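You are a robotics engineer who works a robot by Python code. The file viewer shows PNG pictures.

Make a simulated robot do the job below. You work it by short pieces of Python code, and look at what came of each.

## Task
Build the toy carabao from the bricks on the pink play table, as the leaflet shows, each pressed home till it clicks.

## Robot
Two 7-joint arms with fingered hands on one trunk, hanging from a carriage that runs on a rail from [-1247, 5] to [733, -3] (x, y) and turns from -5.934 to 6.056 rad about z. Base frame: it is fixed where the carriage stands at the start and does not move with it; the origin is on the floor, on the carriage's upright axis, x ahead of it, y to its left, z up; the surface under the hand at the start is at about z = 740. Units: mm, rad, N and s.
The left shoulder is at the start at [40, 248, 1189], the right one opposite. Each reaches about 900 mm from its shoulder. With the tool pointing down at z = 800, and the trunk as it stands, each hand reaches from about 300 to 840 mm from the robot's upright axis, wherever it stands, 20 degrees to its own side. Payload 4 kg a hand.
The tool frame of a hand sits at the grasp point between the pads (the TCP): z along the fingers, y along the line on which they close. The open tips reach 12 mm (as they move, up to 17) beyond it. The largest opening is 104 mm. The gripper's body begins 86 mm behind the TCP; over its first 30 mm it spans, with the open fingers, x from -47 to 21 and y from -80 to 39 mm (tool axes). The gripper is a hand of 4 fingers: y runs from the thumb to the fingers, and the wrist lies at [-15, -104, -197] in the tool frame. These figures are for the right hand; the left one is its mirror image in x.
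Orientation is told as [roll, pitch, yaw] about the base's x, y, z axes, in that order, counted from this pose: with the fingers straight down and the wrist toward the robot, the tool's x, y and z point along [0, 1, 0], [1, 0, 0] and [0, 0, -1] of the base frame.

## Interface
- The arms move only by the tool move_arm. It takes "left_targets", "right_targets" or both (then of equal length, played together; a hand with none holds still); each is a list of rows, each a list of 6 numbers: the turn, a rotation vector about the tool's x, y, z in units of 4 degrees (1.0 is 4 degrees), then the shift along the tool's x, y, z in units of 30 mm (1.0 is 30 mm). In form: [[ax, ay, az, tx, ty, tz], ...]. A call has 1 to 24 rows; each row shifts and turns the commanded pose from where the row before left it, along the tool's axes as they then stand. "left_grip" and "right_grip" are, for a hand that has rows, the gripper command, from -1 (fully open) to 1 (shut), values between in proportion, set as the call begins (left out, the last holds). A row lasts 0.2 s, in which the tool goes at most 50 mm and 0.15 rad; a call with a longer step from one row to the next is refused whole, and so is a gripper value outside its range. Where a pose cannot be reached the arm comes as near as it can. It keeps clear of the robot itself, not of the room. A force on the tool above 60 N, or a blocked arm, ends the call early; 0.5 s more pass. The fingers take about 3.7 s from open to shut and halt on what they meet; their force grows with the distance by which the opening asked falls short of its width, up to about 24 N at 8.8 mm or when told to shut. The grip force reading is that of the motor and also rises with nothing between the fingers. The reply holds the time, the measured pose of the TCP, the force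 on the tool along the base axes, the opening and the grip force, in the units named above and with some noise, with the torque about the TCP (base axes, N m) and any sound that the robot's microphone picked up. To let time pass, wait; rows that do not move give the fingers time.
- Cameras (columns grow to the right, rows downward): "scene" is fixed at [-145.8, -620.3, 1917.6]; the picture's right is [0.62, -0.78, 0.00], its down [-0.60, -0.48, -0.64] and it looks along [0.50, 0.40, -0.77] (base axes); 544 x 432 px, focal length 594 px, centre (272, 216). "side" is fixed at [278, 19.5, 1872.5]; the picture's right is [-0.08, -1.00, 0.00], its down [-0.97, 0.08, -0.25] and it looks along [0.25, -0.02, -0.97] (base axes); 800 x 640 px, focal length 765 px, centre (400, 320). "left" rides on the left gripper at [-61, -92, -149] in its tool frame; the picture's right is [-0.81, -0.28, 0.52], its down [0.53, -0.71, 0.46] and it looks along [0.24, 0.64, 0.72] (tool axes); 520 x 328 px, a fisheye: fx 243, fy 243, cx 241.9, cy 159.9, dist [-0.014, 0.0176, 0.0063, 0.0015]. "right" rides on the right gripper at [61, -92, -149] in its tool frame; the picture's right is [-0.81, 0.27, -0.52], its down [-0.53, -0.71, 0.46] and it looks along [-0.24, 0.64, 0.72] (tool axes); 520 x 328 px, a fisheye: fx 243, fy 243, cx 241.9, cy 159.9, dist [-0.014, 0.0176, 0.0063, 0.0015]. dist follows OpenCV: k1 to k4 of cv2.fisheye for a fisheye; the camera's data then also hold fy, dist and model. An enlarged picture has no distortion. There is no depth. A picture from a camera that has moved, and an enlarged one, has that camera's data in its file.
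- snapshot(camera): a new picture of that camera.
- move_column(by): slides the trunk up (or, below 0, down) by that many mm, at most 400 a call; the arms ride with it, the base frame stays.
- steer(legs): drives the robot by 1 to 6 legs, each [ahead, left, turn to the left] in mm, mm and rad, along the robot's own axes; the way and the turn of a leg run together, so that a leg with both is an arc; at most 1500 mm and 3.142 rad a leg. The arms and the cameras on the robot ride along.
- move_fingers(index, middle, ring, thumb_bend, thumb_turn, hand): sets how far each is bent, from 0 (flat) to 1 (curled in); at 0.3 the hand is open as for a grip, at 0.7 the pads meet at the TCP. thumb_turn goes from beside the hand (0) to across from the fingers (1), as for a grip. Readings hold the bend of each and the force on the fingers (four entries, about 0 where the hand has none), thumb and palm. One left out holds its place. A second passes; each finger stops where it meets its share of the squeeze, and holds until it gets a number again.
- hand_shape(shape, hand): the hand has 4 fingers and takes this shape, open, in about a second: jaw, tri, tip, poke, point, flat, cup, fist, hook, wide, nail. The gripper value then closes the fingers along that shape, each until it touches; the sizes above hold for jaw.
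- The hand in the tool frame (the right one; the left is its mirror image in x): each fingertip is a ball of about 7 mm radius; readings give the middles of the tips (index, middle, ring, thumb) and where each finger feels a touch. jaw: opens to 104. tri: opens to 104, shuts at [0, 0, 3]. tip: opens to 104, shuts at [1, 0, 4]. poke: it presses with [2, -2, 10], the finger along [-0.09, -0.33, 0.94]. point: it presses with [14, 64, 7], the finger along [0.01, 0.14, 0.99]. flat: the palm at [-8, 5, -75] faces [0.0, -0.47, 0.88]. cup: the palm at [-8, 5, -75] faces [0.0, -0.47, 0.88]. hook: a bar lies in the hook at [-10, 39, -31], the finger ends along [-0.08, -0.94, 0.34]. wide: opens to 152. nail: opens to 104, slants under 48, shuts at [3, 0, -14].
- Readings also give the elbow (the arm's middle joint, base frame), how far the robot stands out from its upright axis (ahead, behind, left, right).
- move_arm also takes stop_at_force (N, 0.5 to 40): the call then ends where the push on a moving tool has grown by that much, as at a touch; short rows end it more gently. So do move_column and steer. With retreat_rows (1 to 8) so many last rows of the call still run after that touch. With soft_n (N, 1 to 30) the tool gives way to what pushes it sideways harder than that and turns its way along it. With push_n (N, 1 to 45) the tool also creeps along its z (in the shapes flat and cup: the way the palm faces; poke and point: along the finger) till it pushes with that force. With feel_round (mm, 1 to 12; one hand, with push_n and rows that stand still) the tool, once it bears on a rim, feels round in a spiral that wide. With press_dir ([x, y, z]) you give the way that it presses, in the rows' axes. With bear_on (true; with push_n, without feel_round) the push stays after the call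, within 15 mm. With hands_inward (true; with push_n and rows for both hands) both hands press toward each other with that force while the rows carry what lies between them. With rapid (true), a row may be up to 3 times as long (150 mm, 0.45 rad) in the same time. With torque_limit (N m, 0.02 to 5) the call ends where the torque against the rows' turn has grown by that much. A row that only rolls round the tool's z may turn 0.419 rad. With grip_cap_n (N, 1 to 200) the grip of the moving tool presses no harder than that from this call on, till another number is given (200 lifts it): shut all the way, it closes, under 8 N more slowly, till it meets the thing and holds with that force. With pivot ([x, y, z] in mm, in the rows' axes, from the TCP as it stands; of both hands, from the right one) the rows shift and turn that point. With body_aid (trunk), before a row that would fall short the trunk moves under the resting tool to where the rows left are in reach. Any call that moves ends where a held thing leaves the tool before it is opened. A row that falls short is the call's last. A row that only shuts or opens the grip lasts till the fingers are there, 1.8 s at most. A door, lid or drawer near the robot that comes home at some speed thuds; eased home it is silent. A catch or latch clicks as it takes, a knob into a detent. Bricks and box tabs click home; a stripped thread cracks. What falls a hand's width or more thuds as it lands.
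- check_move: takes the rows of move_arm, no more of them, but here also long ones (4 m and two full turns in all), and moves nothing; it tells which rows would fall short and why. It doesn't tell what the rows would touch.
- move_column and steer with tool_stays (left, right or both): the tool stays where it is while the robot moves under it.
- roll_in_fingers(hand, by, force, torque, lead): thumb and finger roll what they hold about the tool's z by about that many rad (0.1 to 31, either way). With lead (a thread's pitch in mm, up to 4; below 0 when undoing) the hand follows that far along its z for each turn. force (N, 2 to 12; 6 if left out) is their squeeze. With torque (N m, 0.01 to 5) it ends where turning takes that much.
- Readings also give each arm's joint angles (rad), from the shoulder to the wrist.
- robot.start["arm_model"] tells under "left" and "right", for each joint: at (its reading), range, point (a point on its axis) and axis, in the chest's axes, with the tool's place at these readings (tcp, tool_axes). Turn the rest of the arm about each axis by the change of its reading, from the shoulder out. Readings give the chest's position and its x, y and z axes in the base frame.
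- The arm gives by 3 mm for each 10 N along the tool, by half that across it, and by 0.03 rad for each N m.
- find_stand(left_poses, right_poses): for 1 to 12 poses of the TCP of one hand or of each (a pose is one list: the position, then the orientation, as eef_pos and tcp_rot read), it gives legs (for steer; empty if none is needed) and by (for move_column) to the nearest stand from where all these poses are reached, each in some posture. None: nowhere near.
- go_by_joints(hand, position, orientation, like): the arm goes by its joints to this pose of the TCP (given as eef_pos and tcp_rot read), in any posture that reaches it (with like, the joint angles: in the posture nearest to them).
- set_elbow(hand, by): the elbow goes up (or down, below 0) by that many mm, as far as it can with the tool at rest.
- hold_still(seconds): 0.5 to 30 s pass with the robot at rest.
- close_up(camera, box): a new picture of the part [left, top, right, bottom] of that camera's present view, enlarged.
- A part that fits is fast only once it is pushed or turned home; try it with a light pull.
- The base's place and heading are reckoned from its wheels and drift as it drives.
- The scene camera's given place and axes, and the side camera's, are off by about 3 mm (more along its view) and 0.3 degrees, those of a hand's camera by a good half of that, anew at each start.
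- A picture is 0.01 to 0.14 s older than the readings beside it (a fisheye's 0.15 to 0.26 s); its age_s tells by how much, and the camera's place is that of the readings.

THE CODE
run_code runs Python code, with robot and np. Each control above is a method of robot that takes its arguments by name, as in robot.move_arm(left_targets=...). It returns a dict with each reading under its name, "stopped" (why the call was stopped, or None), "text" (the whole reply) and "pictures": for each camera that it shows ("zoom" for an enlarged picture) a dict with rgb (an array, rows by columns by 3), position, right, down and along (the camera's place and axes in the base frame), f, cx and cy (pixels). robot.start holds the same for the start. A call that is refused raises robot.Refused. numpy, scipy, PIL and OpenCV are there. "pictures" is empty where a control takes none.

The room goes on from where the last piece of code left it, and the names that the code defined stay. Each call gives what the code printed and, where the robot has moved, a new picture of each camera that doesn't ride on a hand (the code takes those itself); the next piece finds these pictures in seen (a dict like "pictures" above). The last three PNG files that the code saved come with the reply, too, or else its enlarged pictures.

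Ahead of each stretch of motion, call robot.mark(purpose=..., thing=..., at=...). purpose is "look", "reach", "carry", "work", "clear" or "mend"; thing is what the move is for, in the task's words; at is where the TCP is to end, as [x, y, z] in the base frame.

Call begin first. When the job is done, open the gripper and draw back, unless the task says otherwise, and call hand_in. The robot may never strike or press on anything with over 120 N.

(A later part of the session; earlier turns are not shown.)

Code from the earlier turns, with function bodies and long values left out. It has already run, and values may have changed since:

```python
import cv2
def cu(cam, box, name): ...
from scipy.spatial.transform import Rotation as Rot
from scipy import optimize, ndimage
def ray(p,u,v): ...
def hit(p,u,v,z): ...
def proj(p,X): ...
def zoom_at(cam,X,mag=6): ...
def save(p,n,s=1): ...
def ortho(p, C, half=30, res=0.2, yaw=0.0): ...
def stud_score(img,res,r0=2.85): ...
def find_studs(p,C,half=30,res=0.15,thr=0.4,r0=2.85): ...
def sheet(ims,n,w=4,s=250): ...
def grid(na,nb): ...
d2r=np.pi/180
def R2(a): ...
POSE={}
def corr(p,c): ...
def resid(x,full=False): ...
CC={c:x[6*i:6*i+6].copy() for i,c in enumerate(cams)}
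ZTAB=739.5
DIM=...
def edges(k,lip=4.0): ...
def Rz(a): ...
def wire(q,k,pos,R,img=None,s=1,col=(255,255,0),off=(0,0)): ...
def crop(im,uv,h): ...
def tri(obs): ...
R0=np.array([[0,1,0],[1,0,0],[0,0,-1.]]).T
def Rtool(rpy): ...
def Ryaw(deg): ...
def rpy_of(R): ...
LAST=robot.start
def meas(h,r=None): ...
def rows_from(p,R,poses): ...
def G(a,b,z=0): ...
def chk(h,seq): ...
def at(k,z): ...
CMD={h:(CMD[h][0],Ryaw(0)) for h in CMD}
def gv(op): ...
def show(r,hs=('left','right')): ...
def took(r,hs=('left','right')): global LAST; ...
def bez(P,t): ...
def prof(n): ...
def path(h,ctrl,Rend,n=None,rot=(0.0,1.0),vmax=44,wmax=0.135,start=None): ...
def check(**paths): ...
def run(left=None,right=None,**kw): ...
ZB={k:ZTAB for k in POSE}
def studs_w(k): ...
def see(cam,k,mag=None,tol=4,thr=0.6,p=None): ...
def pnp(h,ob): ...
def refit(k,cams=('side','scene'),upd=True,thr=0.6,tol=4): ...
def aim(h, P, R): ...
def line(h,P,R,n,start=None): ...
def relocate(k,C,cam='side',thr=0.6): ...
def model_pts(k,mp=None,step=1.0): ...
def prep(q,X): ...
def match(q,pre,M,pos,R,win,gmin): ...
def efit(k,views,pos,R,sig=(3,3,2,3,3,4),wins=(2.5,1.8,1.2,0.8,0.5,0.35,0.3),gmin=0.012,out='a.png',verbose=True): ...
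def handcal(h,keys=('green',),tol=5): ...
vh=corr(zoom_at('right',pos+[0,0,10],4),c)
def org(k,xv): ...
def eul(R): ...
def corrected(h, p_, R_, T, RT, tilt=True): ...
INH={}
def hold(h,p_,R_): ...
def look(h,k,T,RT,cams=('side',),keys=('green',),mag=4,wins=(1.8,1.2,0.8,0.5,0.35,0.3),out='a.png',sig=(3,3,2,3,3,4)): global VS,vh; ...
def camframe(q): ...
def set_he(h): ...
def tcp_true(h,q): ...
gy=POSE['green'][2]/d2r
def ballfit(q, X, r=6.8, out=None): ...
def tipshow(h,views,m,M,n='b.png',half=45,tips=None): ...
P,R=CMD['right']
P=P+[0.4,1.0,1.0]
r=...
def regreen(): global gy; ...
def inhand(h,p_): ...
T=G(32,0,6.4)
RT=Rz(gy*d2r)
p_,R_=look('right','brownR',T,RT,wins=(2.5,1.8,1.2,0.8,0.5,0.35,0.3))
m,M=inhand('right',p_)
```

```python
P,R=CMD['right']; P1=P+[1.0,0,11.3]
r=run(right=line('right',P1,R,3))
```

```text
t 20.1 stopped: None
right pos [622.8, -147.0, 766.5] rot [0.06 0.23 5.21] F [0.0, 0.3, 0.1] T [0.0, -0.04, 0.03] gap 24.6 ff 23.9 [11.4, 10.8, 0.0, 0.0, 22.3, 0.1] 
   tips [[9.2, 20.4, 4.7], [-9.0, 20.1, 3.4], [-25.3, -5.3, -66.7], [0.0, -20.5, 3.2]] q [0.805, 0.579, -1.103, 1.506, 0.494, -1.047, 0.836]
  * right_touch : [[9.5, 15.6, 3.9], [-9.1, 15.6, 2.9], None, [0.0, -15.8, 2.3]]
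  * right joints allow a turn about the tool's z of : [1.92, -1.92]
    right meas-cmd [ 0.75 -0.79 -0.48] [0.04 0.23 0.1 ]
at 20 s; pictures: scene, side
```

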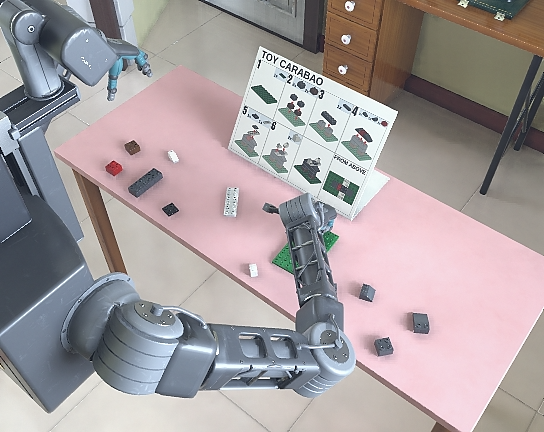

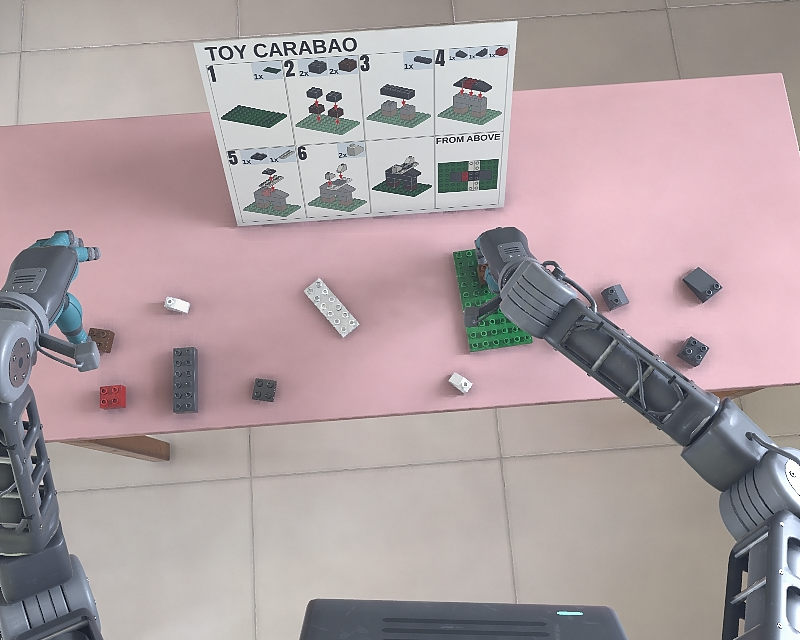

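```python
refit('green',upd=False)
p_,R_=look('right','brownR',T,RT,cams=(),wins=(2.5,1.8,1.2,0.8,0.5,0.35,0.3)); m,M=inhand('right',p_)
```

```text
green side 27 [-0.53 -1.02]
  green scene 13 [-0.09 -0.28]
green change [-0.5 -1. ] -0.02
pnp right 76 c [ 0.14 -0.6   4.83  0.04  0.13 -0.17] rms 0.064
fit brownR dx [ 0.1   2.08 -2.2   0.21 -0.51  0.24] sd [0.11 0.05 0.18 0.11 0.13 0.08] inliers [(186, 336)]
  hand only: off [ 0.22  0.06 -0.28] rot [ 0.43 -0.14  0.15]
  in hand [ 2.7  -0.29 20.88]
true tcp [ 623.43 -145.53  764.62] [-0.24  0.07  5.3 ] in hand [ 1.39 -1.11 18.99] true-cmd [ 1.38  0.69 -2.36]
at 20 s; pictures: a.png
```

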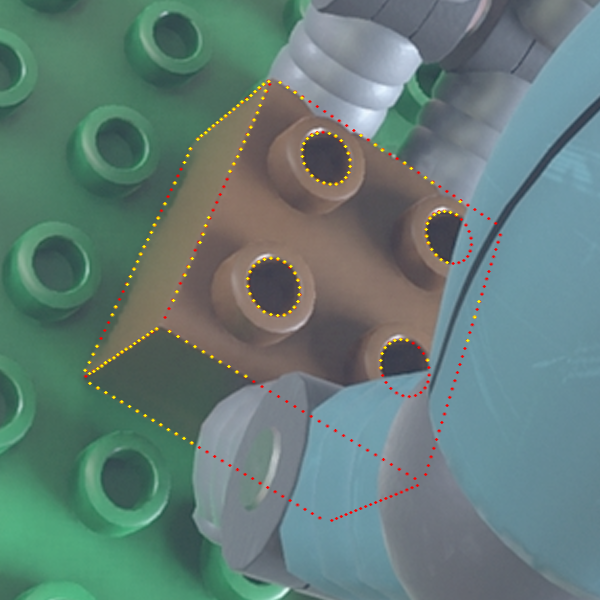

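```python
PLACED={'brownR':(32,0,6.4,0)}
def sync():
    for k,(a,b,z,y) in PLACED.items(): POSE[k]=np.r_[G(a,b)[:2],POSE['green'][2]+y*d2r]; ZB[k]=ZTAB+z
def regreen(**kw):
    global gy
    refit('green',**kw); gy=POSE['green'][2]/d2r; sync()
sync()
CMD['left']=(np.array([541.6,354.5,1032.8]),Ryaw(0)); OFF={'right':np.array([0.5,-0.2,-0.8]),'left':np.array([0,0,-1.0])}
P,R=CMD['right']
robot.mark(purpose='clear',thing='brown 2x2 brick',at=(P+[0,0,30]).tolist())
run(right=[(P-[0,0,1.0],R)]*3,right_grip=gv(54))
robot.mark(purpose='reach',thing='second brown 2x2 brick (left hand) and dark grey 2x2 brick (right hand)',at=at('brownL',19).tolist())
took(robot.hand_shape(shape='tri',hand='left'),['left'])
def both(cl,Rl,cr,Rr,rotl=(0.1,0.9),rotr=(0.1,0.9),**kw):
    n=max(len(path('left',cl,Rl,rot=rotl,**kw)),len(path('right',cr,Rr,rot=rotr,**kw)))
    return path('left',cl,Rl,n=n,rot=rotl),path('right',cr,Rr,n=n,rot=rotr)
def arc(h,P,u0=70,u1=70):
    p0=CMD[h][0]; return [p0+[0,0,u0*0.55],p0+[0,0,u0],p0+[0,0,u0],P+[0,0,u1],P+[0,0,u1],P+[0,0,u1*0.55],P]
PR=at('grey2',17)-OFF['right']; PL=at('brownL',52)-OFF['left']
pl,pr=both([PL+[0,-10,150],PL+[0,0,60],PL],Ryaw(POSE['brownL'][2]/d2r),arc('right',PR,70,80),Ryaw(POSE['grey2'][2]/d2r),rotr=(0.1,0.85))
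print(np.array([a[0] for a in pr]))
if check(left=pl,right=pr): run(left=pl,right=pr,left_grip=gv(54))
```

```text
t 21.1 stopped: None
right pos [621.4, -147.1, 765.2] rot [0.06 0.23 5.21] F [-1.1, 1.2, 0.0] T [-0.01, 0.03, 0.01] gap 52.2 ff 0.1 [0.1, 0.1, 0.1, 0.0, 0.0, 0.0] 
   tips [[9.6, 34.0, 3.9], [-8.3, 33.9, 3.5], [-24.6, -7.6, -59.0], [0.1, -35.5, 3.1]] q [0.803, 0.578, -1.103, 1.503, 0.492, -1.045, 0.836]
  * left_mean force : [0.09, -0.08, 0.32]
  * right_mean force : [-0.1, -0.22, -0.24]
  * right joints allow a turn about the tool's z of : [1.92, -1.92]
    right meas-cmd [-0.65 -0.89 -0.78] [0.04 0.23 0.1 ]
t 22.0 stopped: None
left pos [540.8, 353.7, 1033.7] rot [ 0.11 -0.06 -0.17] F [0.8, 0.3, 0.2] T [0.02, 0.01, 0.01] gap 101.9 ff 0.0 [0.0, 0.1, 0.0, 0.1, 0.0, 0.0] 
   tips [[-8.5, 58.3, 1.9], [9.2, 59.5, 4.5], [25.5, -7.2, -52.1], [0.6, -59.1, 1.7]] q [0.532, 0.552, 0.044, 2.002, 0.576, -1.847, 0.194]
[[ 622.05 -146.21  769.94]
 [ 621.85 -146.61  787.  ]
 [ 614.69 -161.04  813.75]
 [ 597.29 -196.08  825.3 ]
 [ 578.95 -233.01  829.74]
 [ 560.51 -270.13  831.54]
 [ 542.06 -307.29  831.62]
 [ 523.63 -344.42  829.98]
 [ 505.28 -381.37  825.72]
 [ 488.07 -416.01  815.45]
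 [ 478.64 -435.01  791.9 ]
 [ 477.74 -436.83  770.3 ]
 [ 477.72 -436.86  759.9 ]
 [ 477.72 -436.86  757.3 ]]
check: 14 rows; every row is in reach
t 25.1 stopped: None
left pos [566.9, 447.9, 792.9] rot [  0.11  -0.23 -13.06] F [-0.3, 0.2, 0.6] T [0.01, -0.02, -0.03] gap 53.5 ff 0.2 [0.0, 0.0, 0.1, 0.1, 0.1, 0.1] 
   tips [[-9.1, 34.5, 4.2], [9.5, 33.7, 4.3], [25.3, -6.6, -55.0], [-0.3, -34.6, 2.7]] q [0.211, 0.541, 0.148, 1.536, 0.74, -1.22, -0.389]
right pos [478.3, -438.2, 757.5] rot [ -0.06   0.11 -39.65] F [-0.1, 0.2, -0.2] T [0.02, -0.01, 0.04] gap 53.9 ff 0.1 [0.0, 0.1, 0.1, 0.1, 0.0, 0.0] 
   tips [[9.6, 34.0, 3.9], [-8.3, 33.9, 3.5], [-24.4, -7.4, -55.8], [0.0, -35.3, 3.2]] q [0.407, 1.26, -0.916, 1.909, 0.424, -1.143, 1.576]
  * left joints allow a turn about the tool's z of : [1.571, -3.142]
  * right joints allow a turn about the tool's z of : [1.92, -0.873]
    left meas-cmd [-1.58 -0.67  0.4 ] [ 0.06 -0.25 -0.15]
    right meas-cmd [ 0.58 -1.34  0.2 ] [ 0.03  0.12 -0.09]
at 25 s; pictures: scene, side
```

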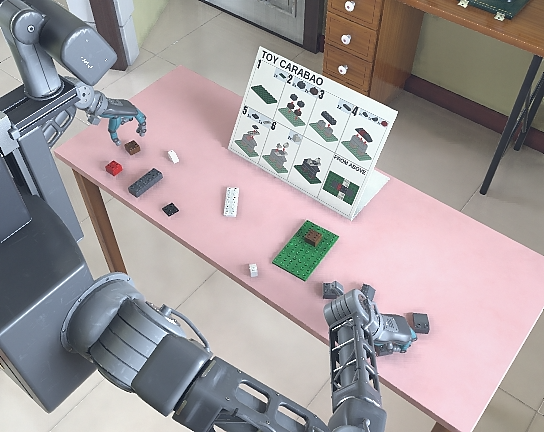

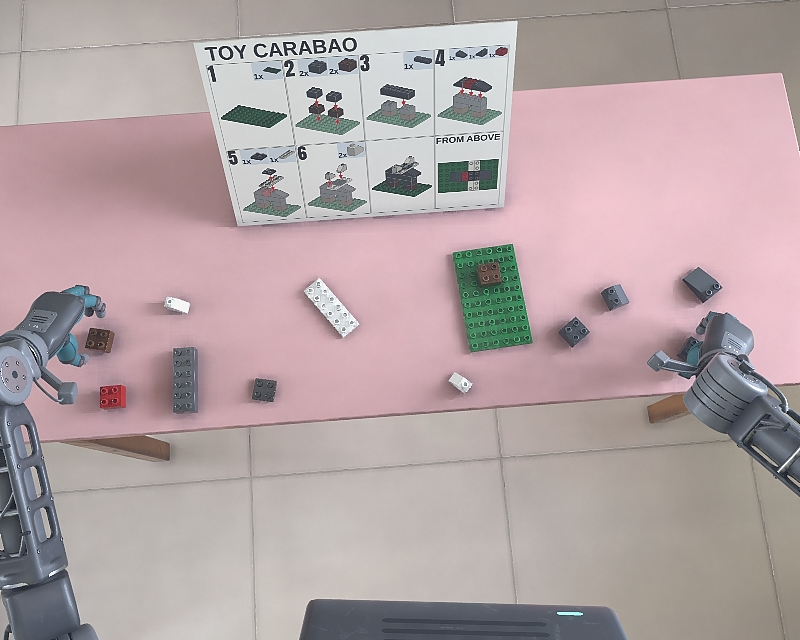

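```python
regreen()
def where(h,k,keys,out):
    global vh
    c=handcal(h,keys); vh=corr(zoom_at(h,at(k,25),3),c); m,M=inhand(h,np.r_[POSE[k][:2],ZB[k]]); 
    tipshow(h,[vh,corr(zoom_at('scene',m,6),CC['scene'])],m,M,out,55); return c,m,M
c,m,M=where('left','brownL',('brownL','wsL','long','red'),'a.png'); print(CC['left'])
```

```text
green side 56 [-0.92 -0.6 ]
  green scene 54 [-0.91 -0.6 ]
green change [-0.92 -0.6 ] 0.07
pnp left 21 c [-1.98  0.03 -0.41 -0.26  0.21  0.15] rms 0.089
Traceback (most recent call last):
  File "code39", line 6, in <module>
    c,m,M=where('left','brownL',('brownL','wsL','long','red'),'a.png'); print(CC['left'])
          ~~~~~^^^^^^^^^^^^^^^^^^^^^^^^^^^^^^^^^^^^^^^^^^^^^^^^^^^^^^^
  File "code39", line 4, in where
    c=handcal(h,keys); vh=corr(zoom_at(h,at(k,25),3),c); m,M=inhand(h,np.r_[POSE[k][:2],ZB[k]]);
                                                             ~~~~~~^^^^^^^^^^^^^^^^^^^^^^^^^^^^
  File "code35", line 5, in inhand
    m,M=tcp_true(h,vh); print('true tcp',m,rpy_of(M)/d2r,'in hand',M.T@(p_-m), 'true-cmd',m-CMD[h][0]); return m,M
        ~~~~~~~~^^^^^^
  File "code31", line 8, in tcp_true
    o,B=camframe(q); M=B@HE[h][1].T; return o-M@HE[h][0],M
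                         ~~^^^
KeyError: 'left'
at 25 s; pictures: 258_zoom.png, 260_zoom.png, 262_zoom.png
```

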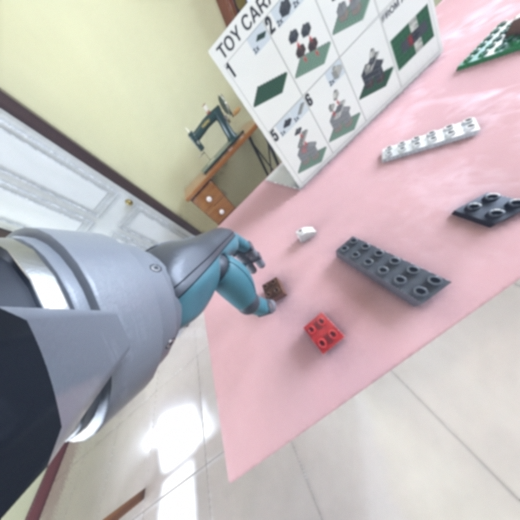

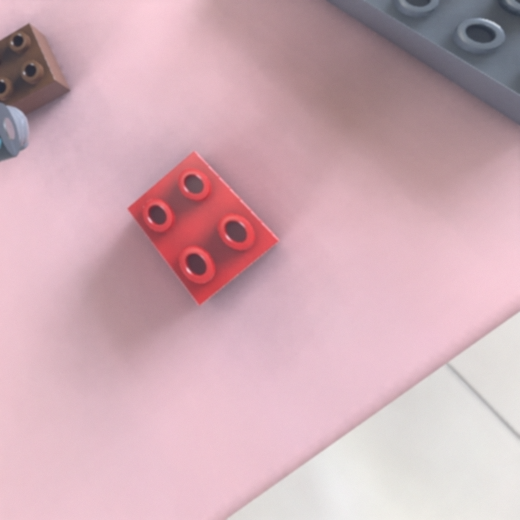

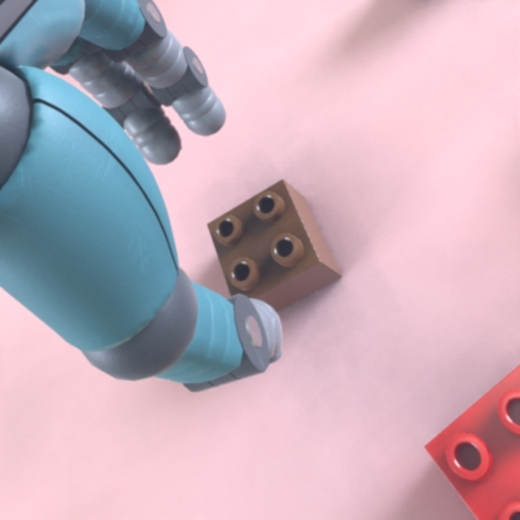

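```python
refit('brownL')
CC['left']=np.array([-1.0,1.0,-0.1,0.05,0.05,0.08]); set_he('left')
def where(h,k,keys,out,cams=('scene',)):
    global vh
    c=handcal(h,keys); vh=corr(zoom_at(h,at(k,25),3),c); m,M=inhand(h,np.r_[POSE[k][:2],ZB[k]]); 
    tipshow(h,[vh]+[corr(zoom_at(c_,m,6),CC[c_]) for c_ in cams],m,M,out,55); return c,m,M
c,m,M=where('left','brownL',('brownL','wsL','red'),'a.png',('scene','side'))
c,m,M=where('right','grey2',('grey2','slope2','slope3'),'b.png')
```

```text
brownL side 4 [0.06 0.02]
  brownL scene 4 [-0.02 -0.04]
brownL change [0.05 0.01] -0.05
HE [ -59.55  -90.95 -147.92]
pnp left 9 c [-1.75  0.63 -0.55 -0.09  0.14  0.13] rms 0.054
true tcp [566.71 448.26 793.52] [  0.12  -0.05 -13.07] in hand [ 0.6   1.65 54.02] true-cmd [-1.78 -0.3   1.02]
pnp right 8 c [ 3.12  0.83  2.53 -0.03 -0.1   0.08] rms 0.052
true tcp [ 476.97 -438.11  758.37] [ -0.06   0.03 -39.6 ] in hand [ 1.63  0.31 18.86] true-cmd [-0.75 -1.25  1.07]
at 25 s; pictures: a.png, b.png
```

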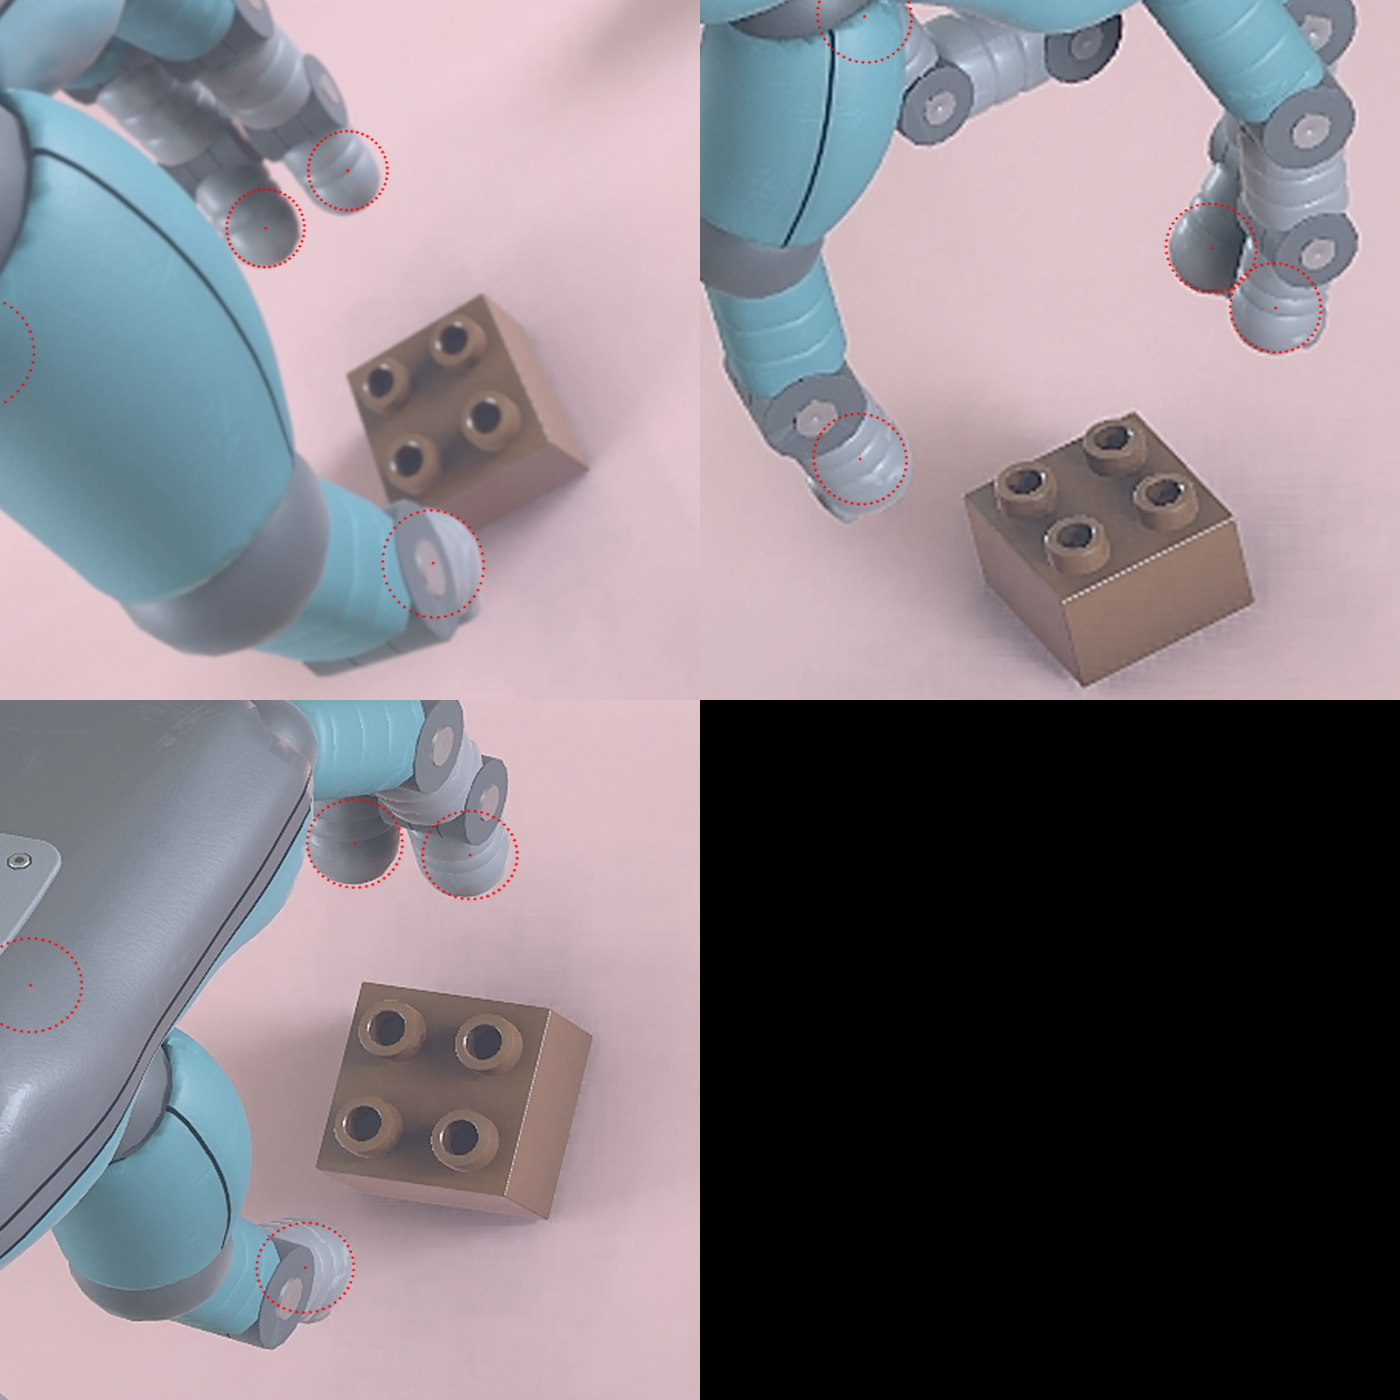

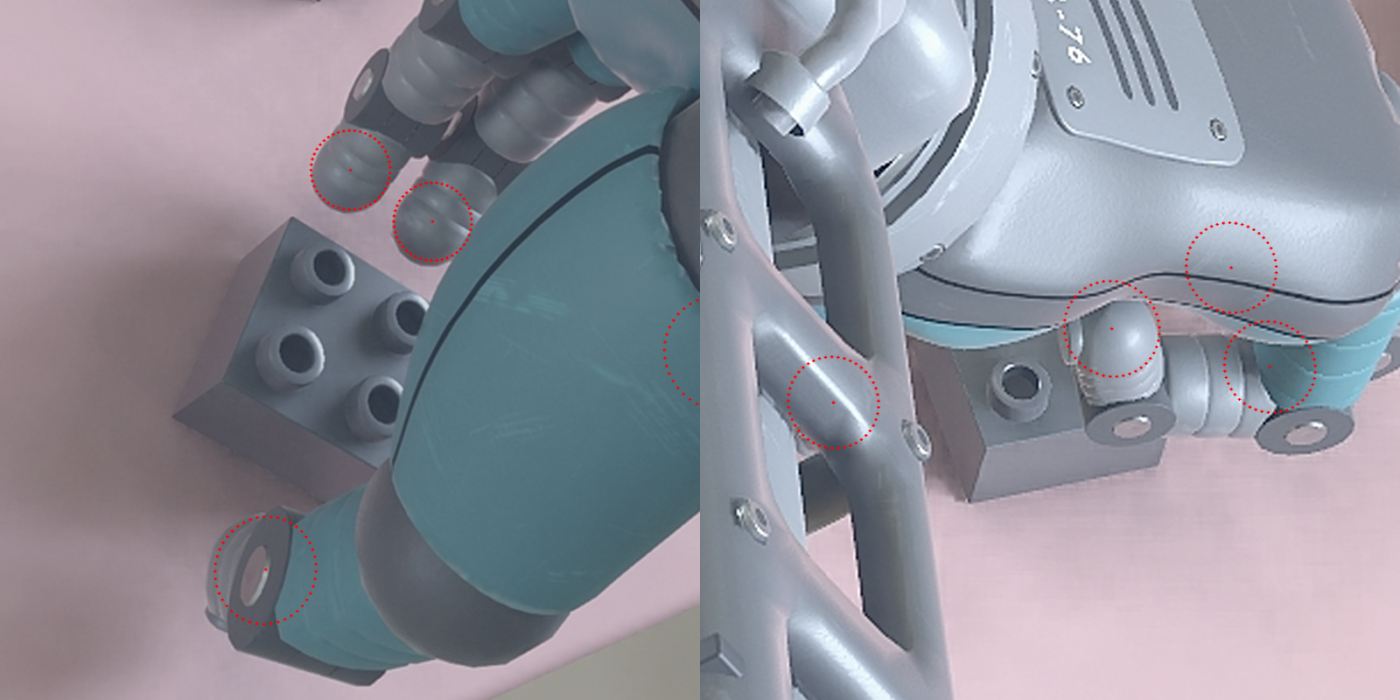

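```python
PL,RL=CMD['left']; PL=PL+RL@np.array([0.6,1.8,35.0])
PR,RR=CMD['right']; PR=PR+RR@np.array([1.2,0.5,1.5])
run(left=line('left',PL,RL,5),right=[(PR,RR)]*5,right_grip=1.0)
o,_=see('left','brownL'); print([a[4] for a in o])
if len(o)>=2: run(left=[CMD['left']],left_grip=1.0)
```

```text
t 26.6 stopped: None
left pos [570.0, 449.3, 757.5] rot [  0.11  -0.23 -12.95] F [0.1, -0.8, 0.3] T [0.0, -0.03, 0.0] gap 53.5 ff 0.1 [0.1, 0.1, 0.1, 0.0, 0.0, 0.0] 
   tips [[-9.1, 34.5, 4.2], [9.5, 33.7, 4.3], [25.3, -6.6, -55.0], [-0.3, -34.6, 2.7]] q [0.208, 0.518, 0.129, 1.454, 0.737, -1.14, -0.435]
right pos [479.9, -437.9, 755.5] rot [  0.    -0.06 -39.53] F [0.1, 0.1, 0.0] T [-0.01, -0.01, -0.02] gap 27.4 ff 23.8 [3.3, 3.4, 0.0, 0.0, 6.9, 0.0] 
   tips [[9.4, 19.4, 3.8], [-9.0, 19.0, 4.0], [-24.4, -7.4, -55.8], [-0.5, -22.1, 2.9]] q [0.408, 1.255, -0.918, 1.906, 0.421, -1.143, 1.574]
  * right_touch : [[9.2, 14.0, 3.4], [-9.7, 14.5, 4.0], None, [0.2, -17.0, 4.2]]
  * left joints allow a turn about the tool's z of : [1.396, -2.967]
  * right joints allow a turn about the tool's z of : [1.92, -0.873]
    left meas-cmd [-0.37  0.55  0.  ] [ 0.06 -0.25 -0.04]
    right meas-cmd [ 1.03 -1.64 -0.3 ] [-0.04 -0.04  0.02]
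[array([-0.33, -0.41,  0.  ]), array([-0.31, -0.26,  0.  ]), array([-0.07, -0.25,  0.  ]), array([-0.15, -0.29,  0.  ])]
t 28.5 stopped: None
left pos [570.0, 449.1, 757.9] rot [  0.11  -0.23 -12.95] F [0.1, 0.2, 0.2] T [0.0, 0.01, -0.03] gap 22.6 ff 23.5 [12.7, 10.4, 0.0, 0.0, 23.0, 0.1] 
   tips [[-7.3, 17.3, 3.3], [9.6, 17.8, 2.8], [24.6, -6.8, -59.8], [0.4, -23.8, 3.0]] q [0.208, 0.518, 0.129, 1.454, 0.737, -1.141, -0.435]
  * left_mean force : [-0.22, -0.05, 0.22]
  * left_touch : [[-7.6, 12.6, 3.6], [8.5, 12.3, 2.9], None, [0.2, -17.4, 2.3]]
  * right_mean force : [-0.03, -0.32, -0.01]
  * right_touch : [[9.0, 14.3, 4.1], [-9.0, 13.3, 2.8], None, [-0.1, -17.3, 3.3]]
  * left joints allow a turn about the tool's z of : [1.396, -2.967]
    left meas-cmd [-0.37  0.35  0.4 ] [ 0.06 -0.25 -0.04]
at 28 s; pictures: scene, side, 287_zoom.png
```

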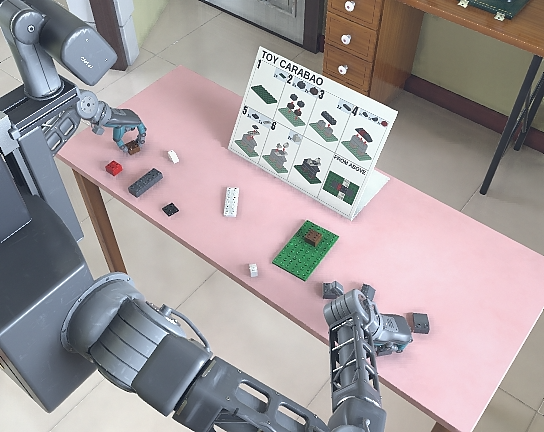

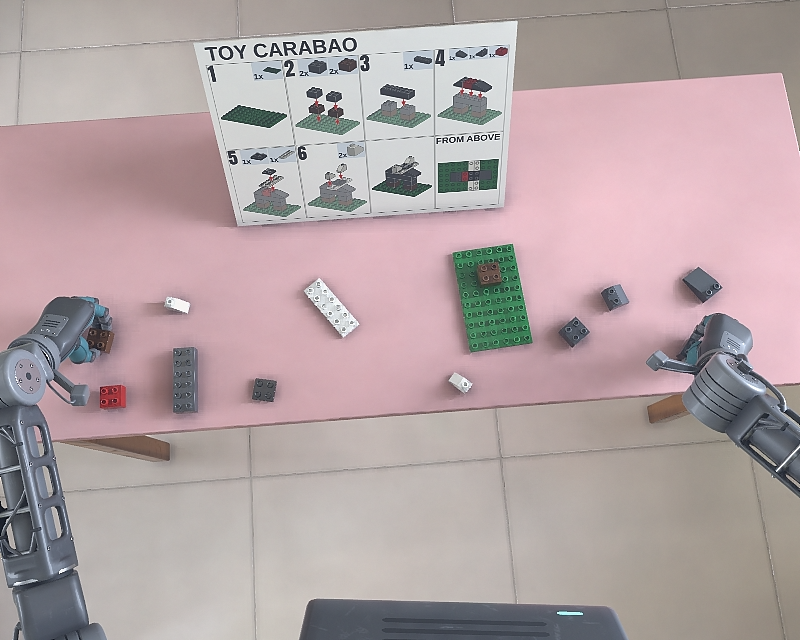

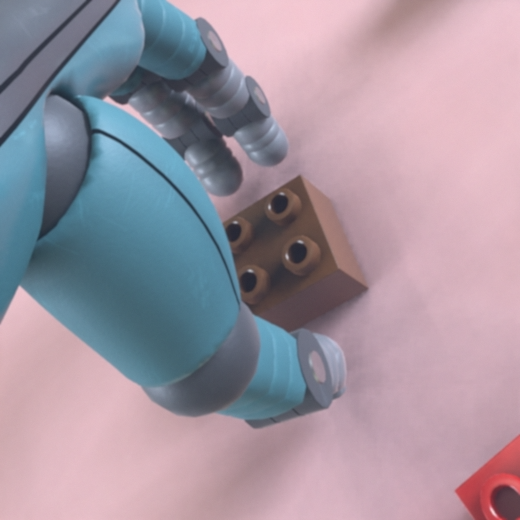

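```python
INT={}
def ingrip(h,k,init=None,out='a.png',mag=4,wins=(3,2.5,1.8,1.2,0.8,0.5,0.35,0.3),tries=((0,0),(0,-2),(0,2))):
    # pose of the held piece in the tool frame, from the hand camera alone
    m,M=meas(h); t,Q=init or INT[h]
    q=corr(zoom_at(h,m+M@t+[0,0,DIM[k][2]/2],mag),CC[h]); m,M=tcp_true(h,q); best=None
    for dx,dy in tries:
        r=efit(k,[q],m+M@(t+np.array([dx,dy,0])),M@Q,wins=wins,out=None,verbose=False)
        if best is None or r[2]>best[2]: best=r
    p1,R1,n=efit(k,[q],best[0],best[1],wins=(0.5,0.35,0.3),out=out)
    INT[h]=(M.T@(p1-m),M.T@R1); INH[h]=INT[h]; print(h,k,'in hand',INT[h][0],'rot vs nominal (tool axes)',Rot.from_matrix(INT[h][1]@Q.T).as_rotvec()/d2r)
def nominal(h,k,t): return np.array(t,float),R0.T@Rz(np.round((POSE[k][2]-rpy_of(CMD[h][1])[2])/(np.pi/2))*np.pi/2)
ingrip('left','brownL',nominal('left','brownL',[0,-1,19]),'a.png')
ingrip('right','grey2',nominal('right','grey2',[0,-1,17.3]),'b.png')
```

```text
fit brownL dx [-0.06 -0.01  0.07  0.02  0.05  0.03] sd [0.16 0.04 0.22 0.12 0.16 0.1 ] inliers [(177, 336)]
left brownL in hand [ 0.41 -1.21 18.42] rot vs nominal (tool axes) [0.25 0.05 1.42]
fit grey2 dx [-0.01  0.01  0.03  0.01  0.01 -0.  ] sd [0.06 0.13 0.2  0.14 0.15 0.08] inliers [(166, 336)]
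right grey2 in hand [ 0.6  -2.8  15.08] rot vs nominal (tool axes) [ 0.6  -0.59  1.16]
at 28 s; pictures: a.png, b.png
```

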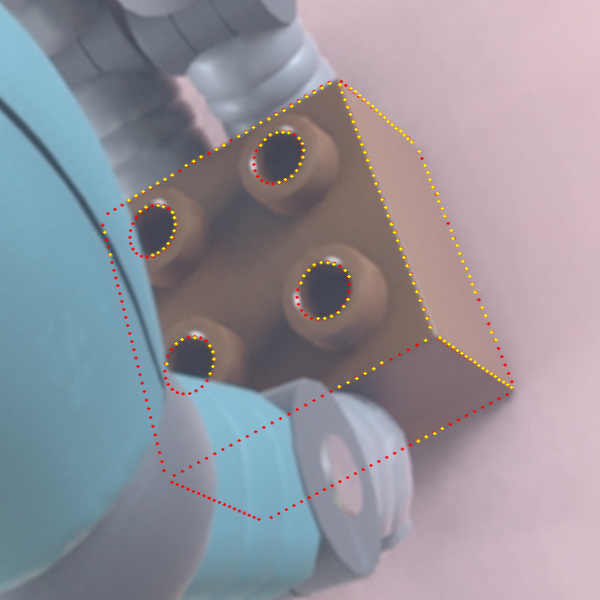

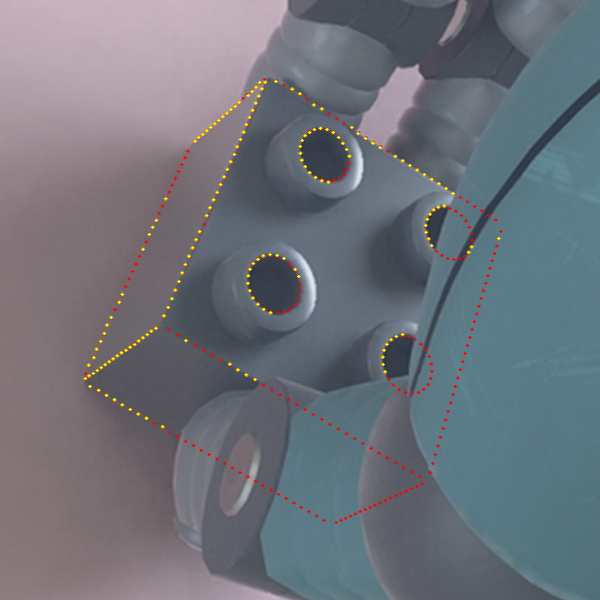

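```python
OFF['left']=np.array([-0.8,0.2,0.0])
def target(a,b,z,y=0): return G(a,b,z),Rz((gy+y)*d2r)
def tool_for(h,T,RT,level=True):
    t,Q=INT[h]; M=RT@Q.T
    if level: M=Ryaw(rpy_of(M)[2]/d2r)
    return T-M@t-OFF[h],M
T,RT=target(-32,0,6.4); P,R=tool_for('left',T+[0,0,9],RT); print(P,rpy_of(R)/d2r)
robot.mark(purpose='carry',thing='second brown 2x2 brick',at=(P-[0,0,9]).tolist())
pl=path('left',arc('left',P,65,50),R,rot=(0.05,0.9))
if check(left=pl): run(left=pl)
```

```text
[ 559.24 -149.93  773.32] [0.   0.   5.44]
check: 22 rows; every row is in reach
t 33.4 stopped: None
left pos [559.4, -148.3, 771.9] rot [-0.11  0.06  5.39] F [-0.8, -0.8, -0.7] T [-0.03, -0.03, -0.05] gap 21.5 ff 24.0 [12.0, 11.6, 0.1, 0.0, 23.5, 0.0] 
   tips [[-8.8, 17.4, 4.0], [9.3, 18.3, 3.8], [25.2, -5.3, -64.8], [0.4, -23.8, 3.0]] q [0.895, -0.152, -1.3, 1.091, 0.195, -1.36, 1.323]
  * left_touch : [[-9.0, 13.3, 4.3], [9.4, 13.8, 4.4], None, [-0.2, -17.7, 2.9]]
  * right_touch : [[8.2, 15.0, 4.1], [-8.7, 14.3, 2.7], None, [0.7, -16.8, 2.4]]
  * left joints allow a turn about the tool's z of : [1.92, -0.524]
    left meas-cmd [ 0.16  1.63 -1.42] [-0.12  0.05 -0.06]
at 33 s; pictures: scene, side
```

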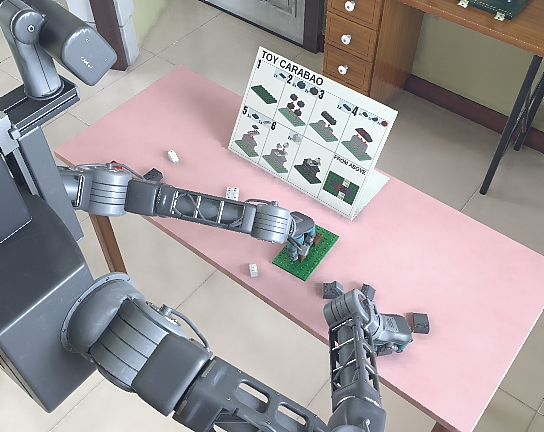

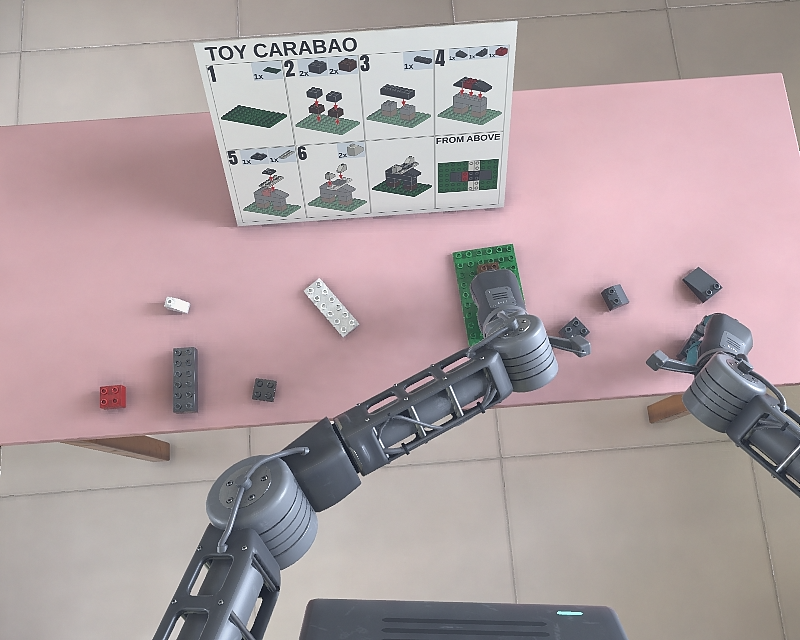

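```python
regreen(); T,RT=target(-32,0,6.4)
W8=(3,2.5,1.8,1.2,0.8,0.5,0.35,0.3)
p_,R_=look('left','brownL',T,RT,cams=('side','scene'),wins=W8); m,M=inhand('left',p_)
```

```text
green side 21 [0.01 0.06]
  green scene 32 [-0.01 -0.05]
green change [0.01 0.02] -0.0
pnp left 60 c [-1.13  0.64  0.21 -0.05  0.21 -0.18] rms 0.869
fit brownL dx [-1.05 -1.33  3.07 -0.5  -0.31 -0.02] sd [0.11 0.07 0.19 0.1  0.15 0.09] inliers [(182, 336)]
  hand only: off [-0.05 -0.04 10.65] rot [-0.58 -0.01 -0.07]
fit brownL dx [-0.09 -0.08  0.13  0.01 -0.06  0.06] sd [0.07 0.04 0.11 0.09 0.13 0.07] inliers [(174, 336), (13, 336), (74, 336)]
  all: off [-0.14 -0.11 10.78] rot [-0.57 -0.07 -0.01]
  in hand [-0.97 -2.43 15.22]
true tcp [ 558.59 -149.43  774.64] [-0.56  0.19  5.21] in hand [ 0.22 -1.47 17.96] true-cmd [-0.65  0.49  1.32]
at 33 s; pictures: a.png
```

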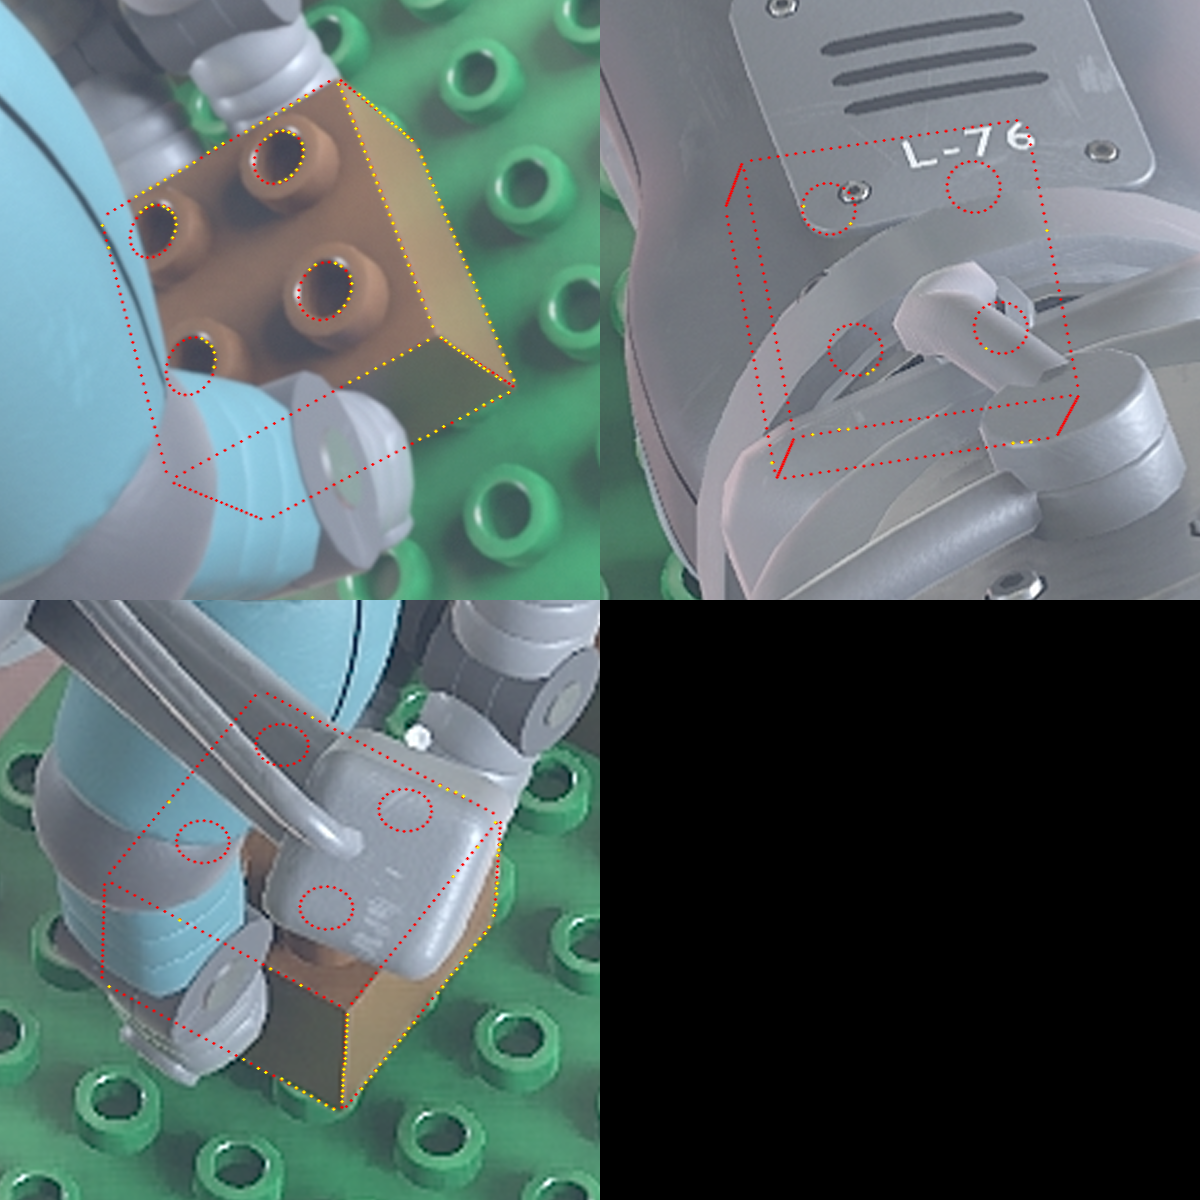

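```python
def pnp(h,ob):
    x=CC[h]
    for lim in(1.0,0.35,None):
        def f(c):
            r=[];cache={};W={k:studs_w(k) for k in set(o[0] for o in ob)}
            for k,i,p,uv,_ in ob:
                if id(p) not in cache: cache[id(p)]=corr(p,c)
                q=cache[id(p)]; X=W[k][i]; r.append((proj(q,X)-uv)*((X-q['position'])@q['along'])/q['f']/0.08)
            return np.r_[np.concatenate(r),(c-CC[h])/np.array([2,2,2,.3,.3,.3])]
        s=optimize.least_squares(f,x,loss='soft_l1'); x=s.x
        e=np.linalg.norm(s.fun[:-6].reshape(-1,2),axis=1)*0.08
        if lim: ob=[o for o,a in zip(ob,e) if a<lim]
    print('pnp',h,len(ob),'c',s.x,'rms',round(np.std(s.fun[:-6])*0.08,3)); return s.x
p_,R_=look('left','brownL',T,RT,cams=('scene',),wins=W8); m,M=inhand('left',p_)
NEU={}
def press(h,thing,extra=9.0,tilt=True,bias=(0,0)):
    P,R=corrected(h,p_,R_,T,RT,tilt=tilt); P=P+np.r_[bias,0]; NEU[h]=(P,R); h0=(p_-T)[2]
    robot.mark(purpose='work',thing=thing,at=P.tolist())
    zs=([ (h0+5.5)/2,5.5] if h0>7.5 else [max(4.6,h0-1)])+[4.0,2.5,1.0]+list(np.linspace(1,-extra,int(np.ceil((extra+1)/2.5))+1)[1:])
    return run(**{h:[(P+[0,0,z],R) for z in zs]})
if np.linalg.norm((p_-T)[:2])<1.5: r=press('left','second brown 2x2 brick')
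```

```text
pnp left 56 c [-1.15  0.74  0.29 -0.02  0.22 -0.19] rms 0.079
fit brownL dx [ 0.17  0.12 -0.17 -0.01  0.1  -0.03] sd [0.11 0.07 0.19 0.1  0.15 0.08] inliers [(184, 336)]
  hand only: off [ 0.01  0.   10.61] rot [-0.58  0.04 -0.04]
fit brownL dx [ 0.09  0.03 -0.18 -0.07 -0.07 -0.  ] sd [0.11 0.07 0.18 0.09 0.15 0.07] inliers [(174, 336), (69, 336)]
  all: off [ 0.11  0.02 10.43] rot [-0.65 -0.03 -0.04]
  in hand [-0.86 -2.17 15.57]
true tcp [ 558.63 -149.41  774.55] [-0.58  0.17  5.2 ] in hand [ 0.33 -1.26 18.22] true-cmd [-0.6   0.51  1.23]
t 35.5 stopped: None
left pos [561.3, -149.3, 761.4] rot [ 0.29 -0.17  5.21] F [-4.9, 4.8, 16.6] T [-0.01, 0.03, -0.01] gap 21.2 ff 24.2 [15.8, 10.8, 0.0, 0.0, 27.8, 0.1] 
   tips [[-8.0, 15.8, 3.8], [10.0, 17.7, 3.6], [25.1, -3.8, -66.3], [1.0, -23.9, 2.9]] q [1.009, -0.154, -1.489, 1.04, 0.356, -1.304, 1.433]
  * left_touch : [[-8.5, 13.0, 6.4], [10.0, 12.2, 3.0], None, [1.6, -20.3, 2.7]]
  * right_touch : [[7.6, 14.7, 4.0], [-8.8, 13.5, 3.6], None, [0.5, -17.3, 3.2]]
  * left joints allow a turn about the tool's z of : [1.745, -0.349]
  * heard : click
    left meas-cmd [2.17 0.82 7.5 ] [-0.34 -0.17 -0.27]
at 36 s; pictures: scene, side, a.png
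```

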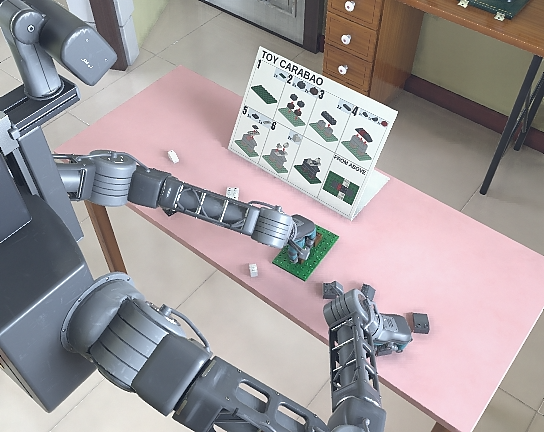

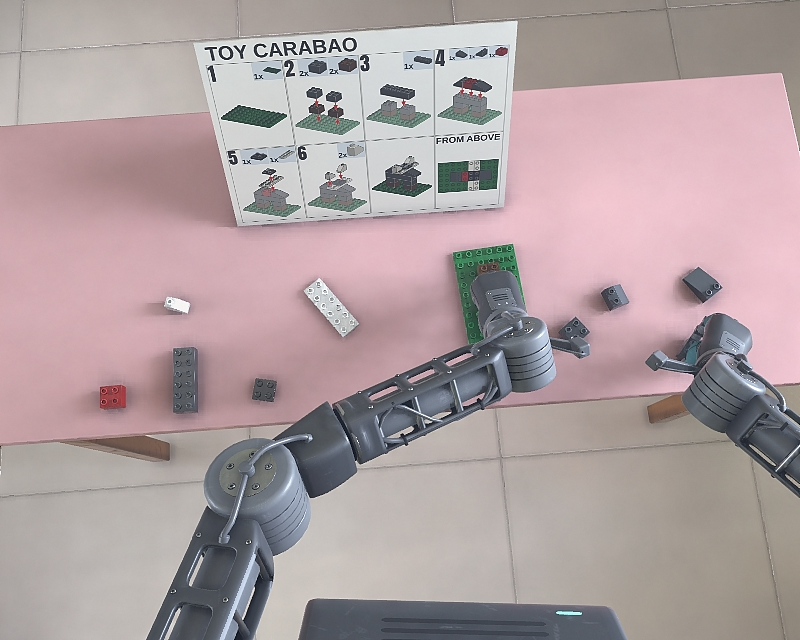

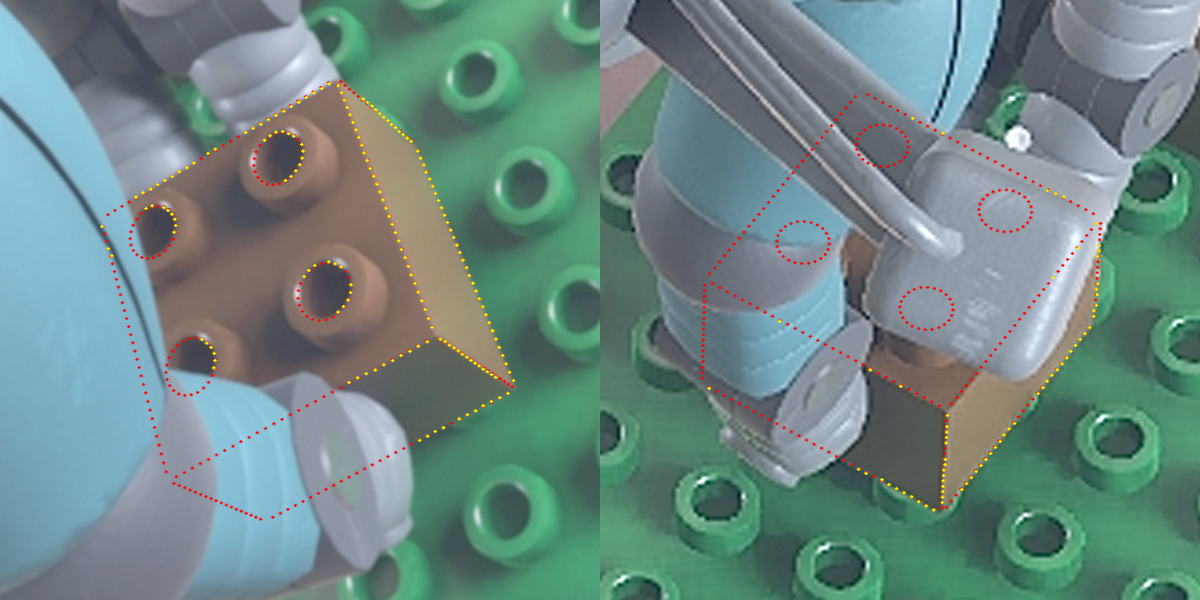

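```python
regreen(); T,RT=target(-32,0,6.4); hold('left',T,RT)
p_,R_=look('left','brownL',T,RT,cams=('scene',),wins=W8); m,M=inhand('left',p_)
```

```text
green side 22 [ 0.06 -0.14]
  green scene 31 [-0.03 -0.2 ]
green change [ 0.02 -0.13] -0.1
pnp left 53 c [-0.77  3.09  0.    0.11  0.4  -0.14] rms 0.082
fit brownL dx [ 0.26  0.36 -0.43 -0.66 -0.1  -0.33] sd [0.12 0.08 0.2  0.12 0.15 0.1 ] inliers [(158, 336)]
  hand only: off [ 0.27  0.25 -0.43] rot [-0.66 -0.1  -0.33]
fit brownL dx [ 0.02 -0.02 -0.02 -0.12 -0.15  0.1 ] sd [0.12 0.08 0.2  0.11 0.13 0.09] inliers [(154, 336), (42, 336)]
  all: off [ 0.32  0.21 -0.44] rot [-0.78 -0.25 -0.23]
  in hand [ 0.28 -3.8  15.93]
true tcp [ 560.25 -150.14  762.68] [-0.13 -0.15  5.08] in hand [ 1.13 -2.68 17.22] true-cmd [ 1.12 -0.02  8.78]
at 36 s; pictures: a.png
```

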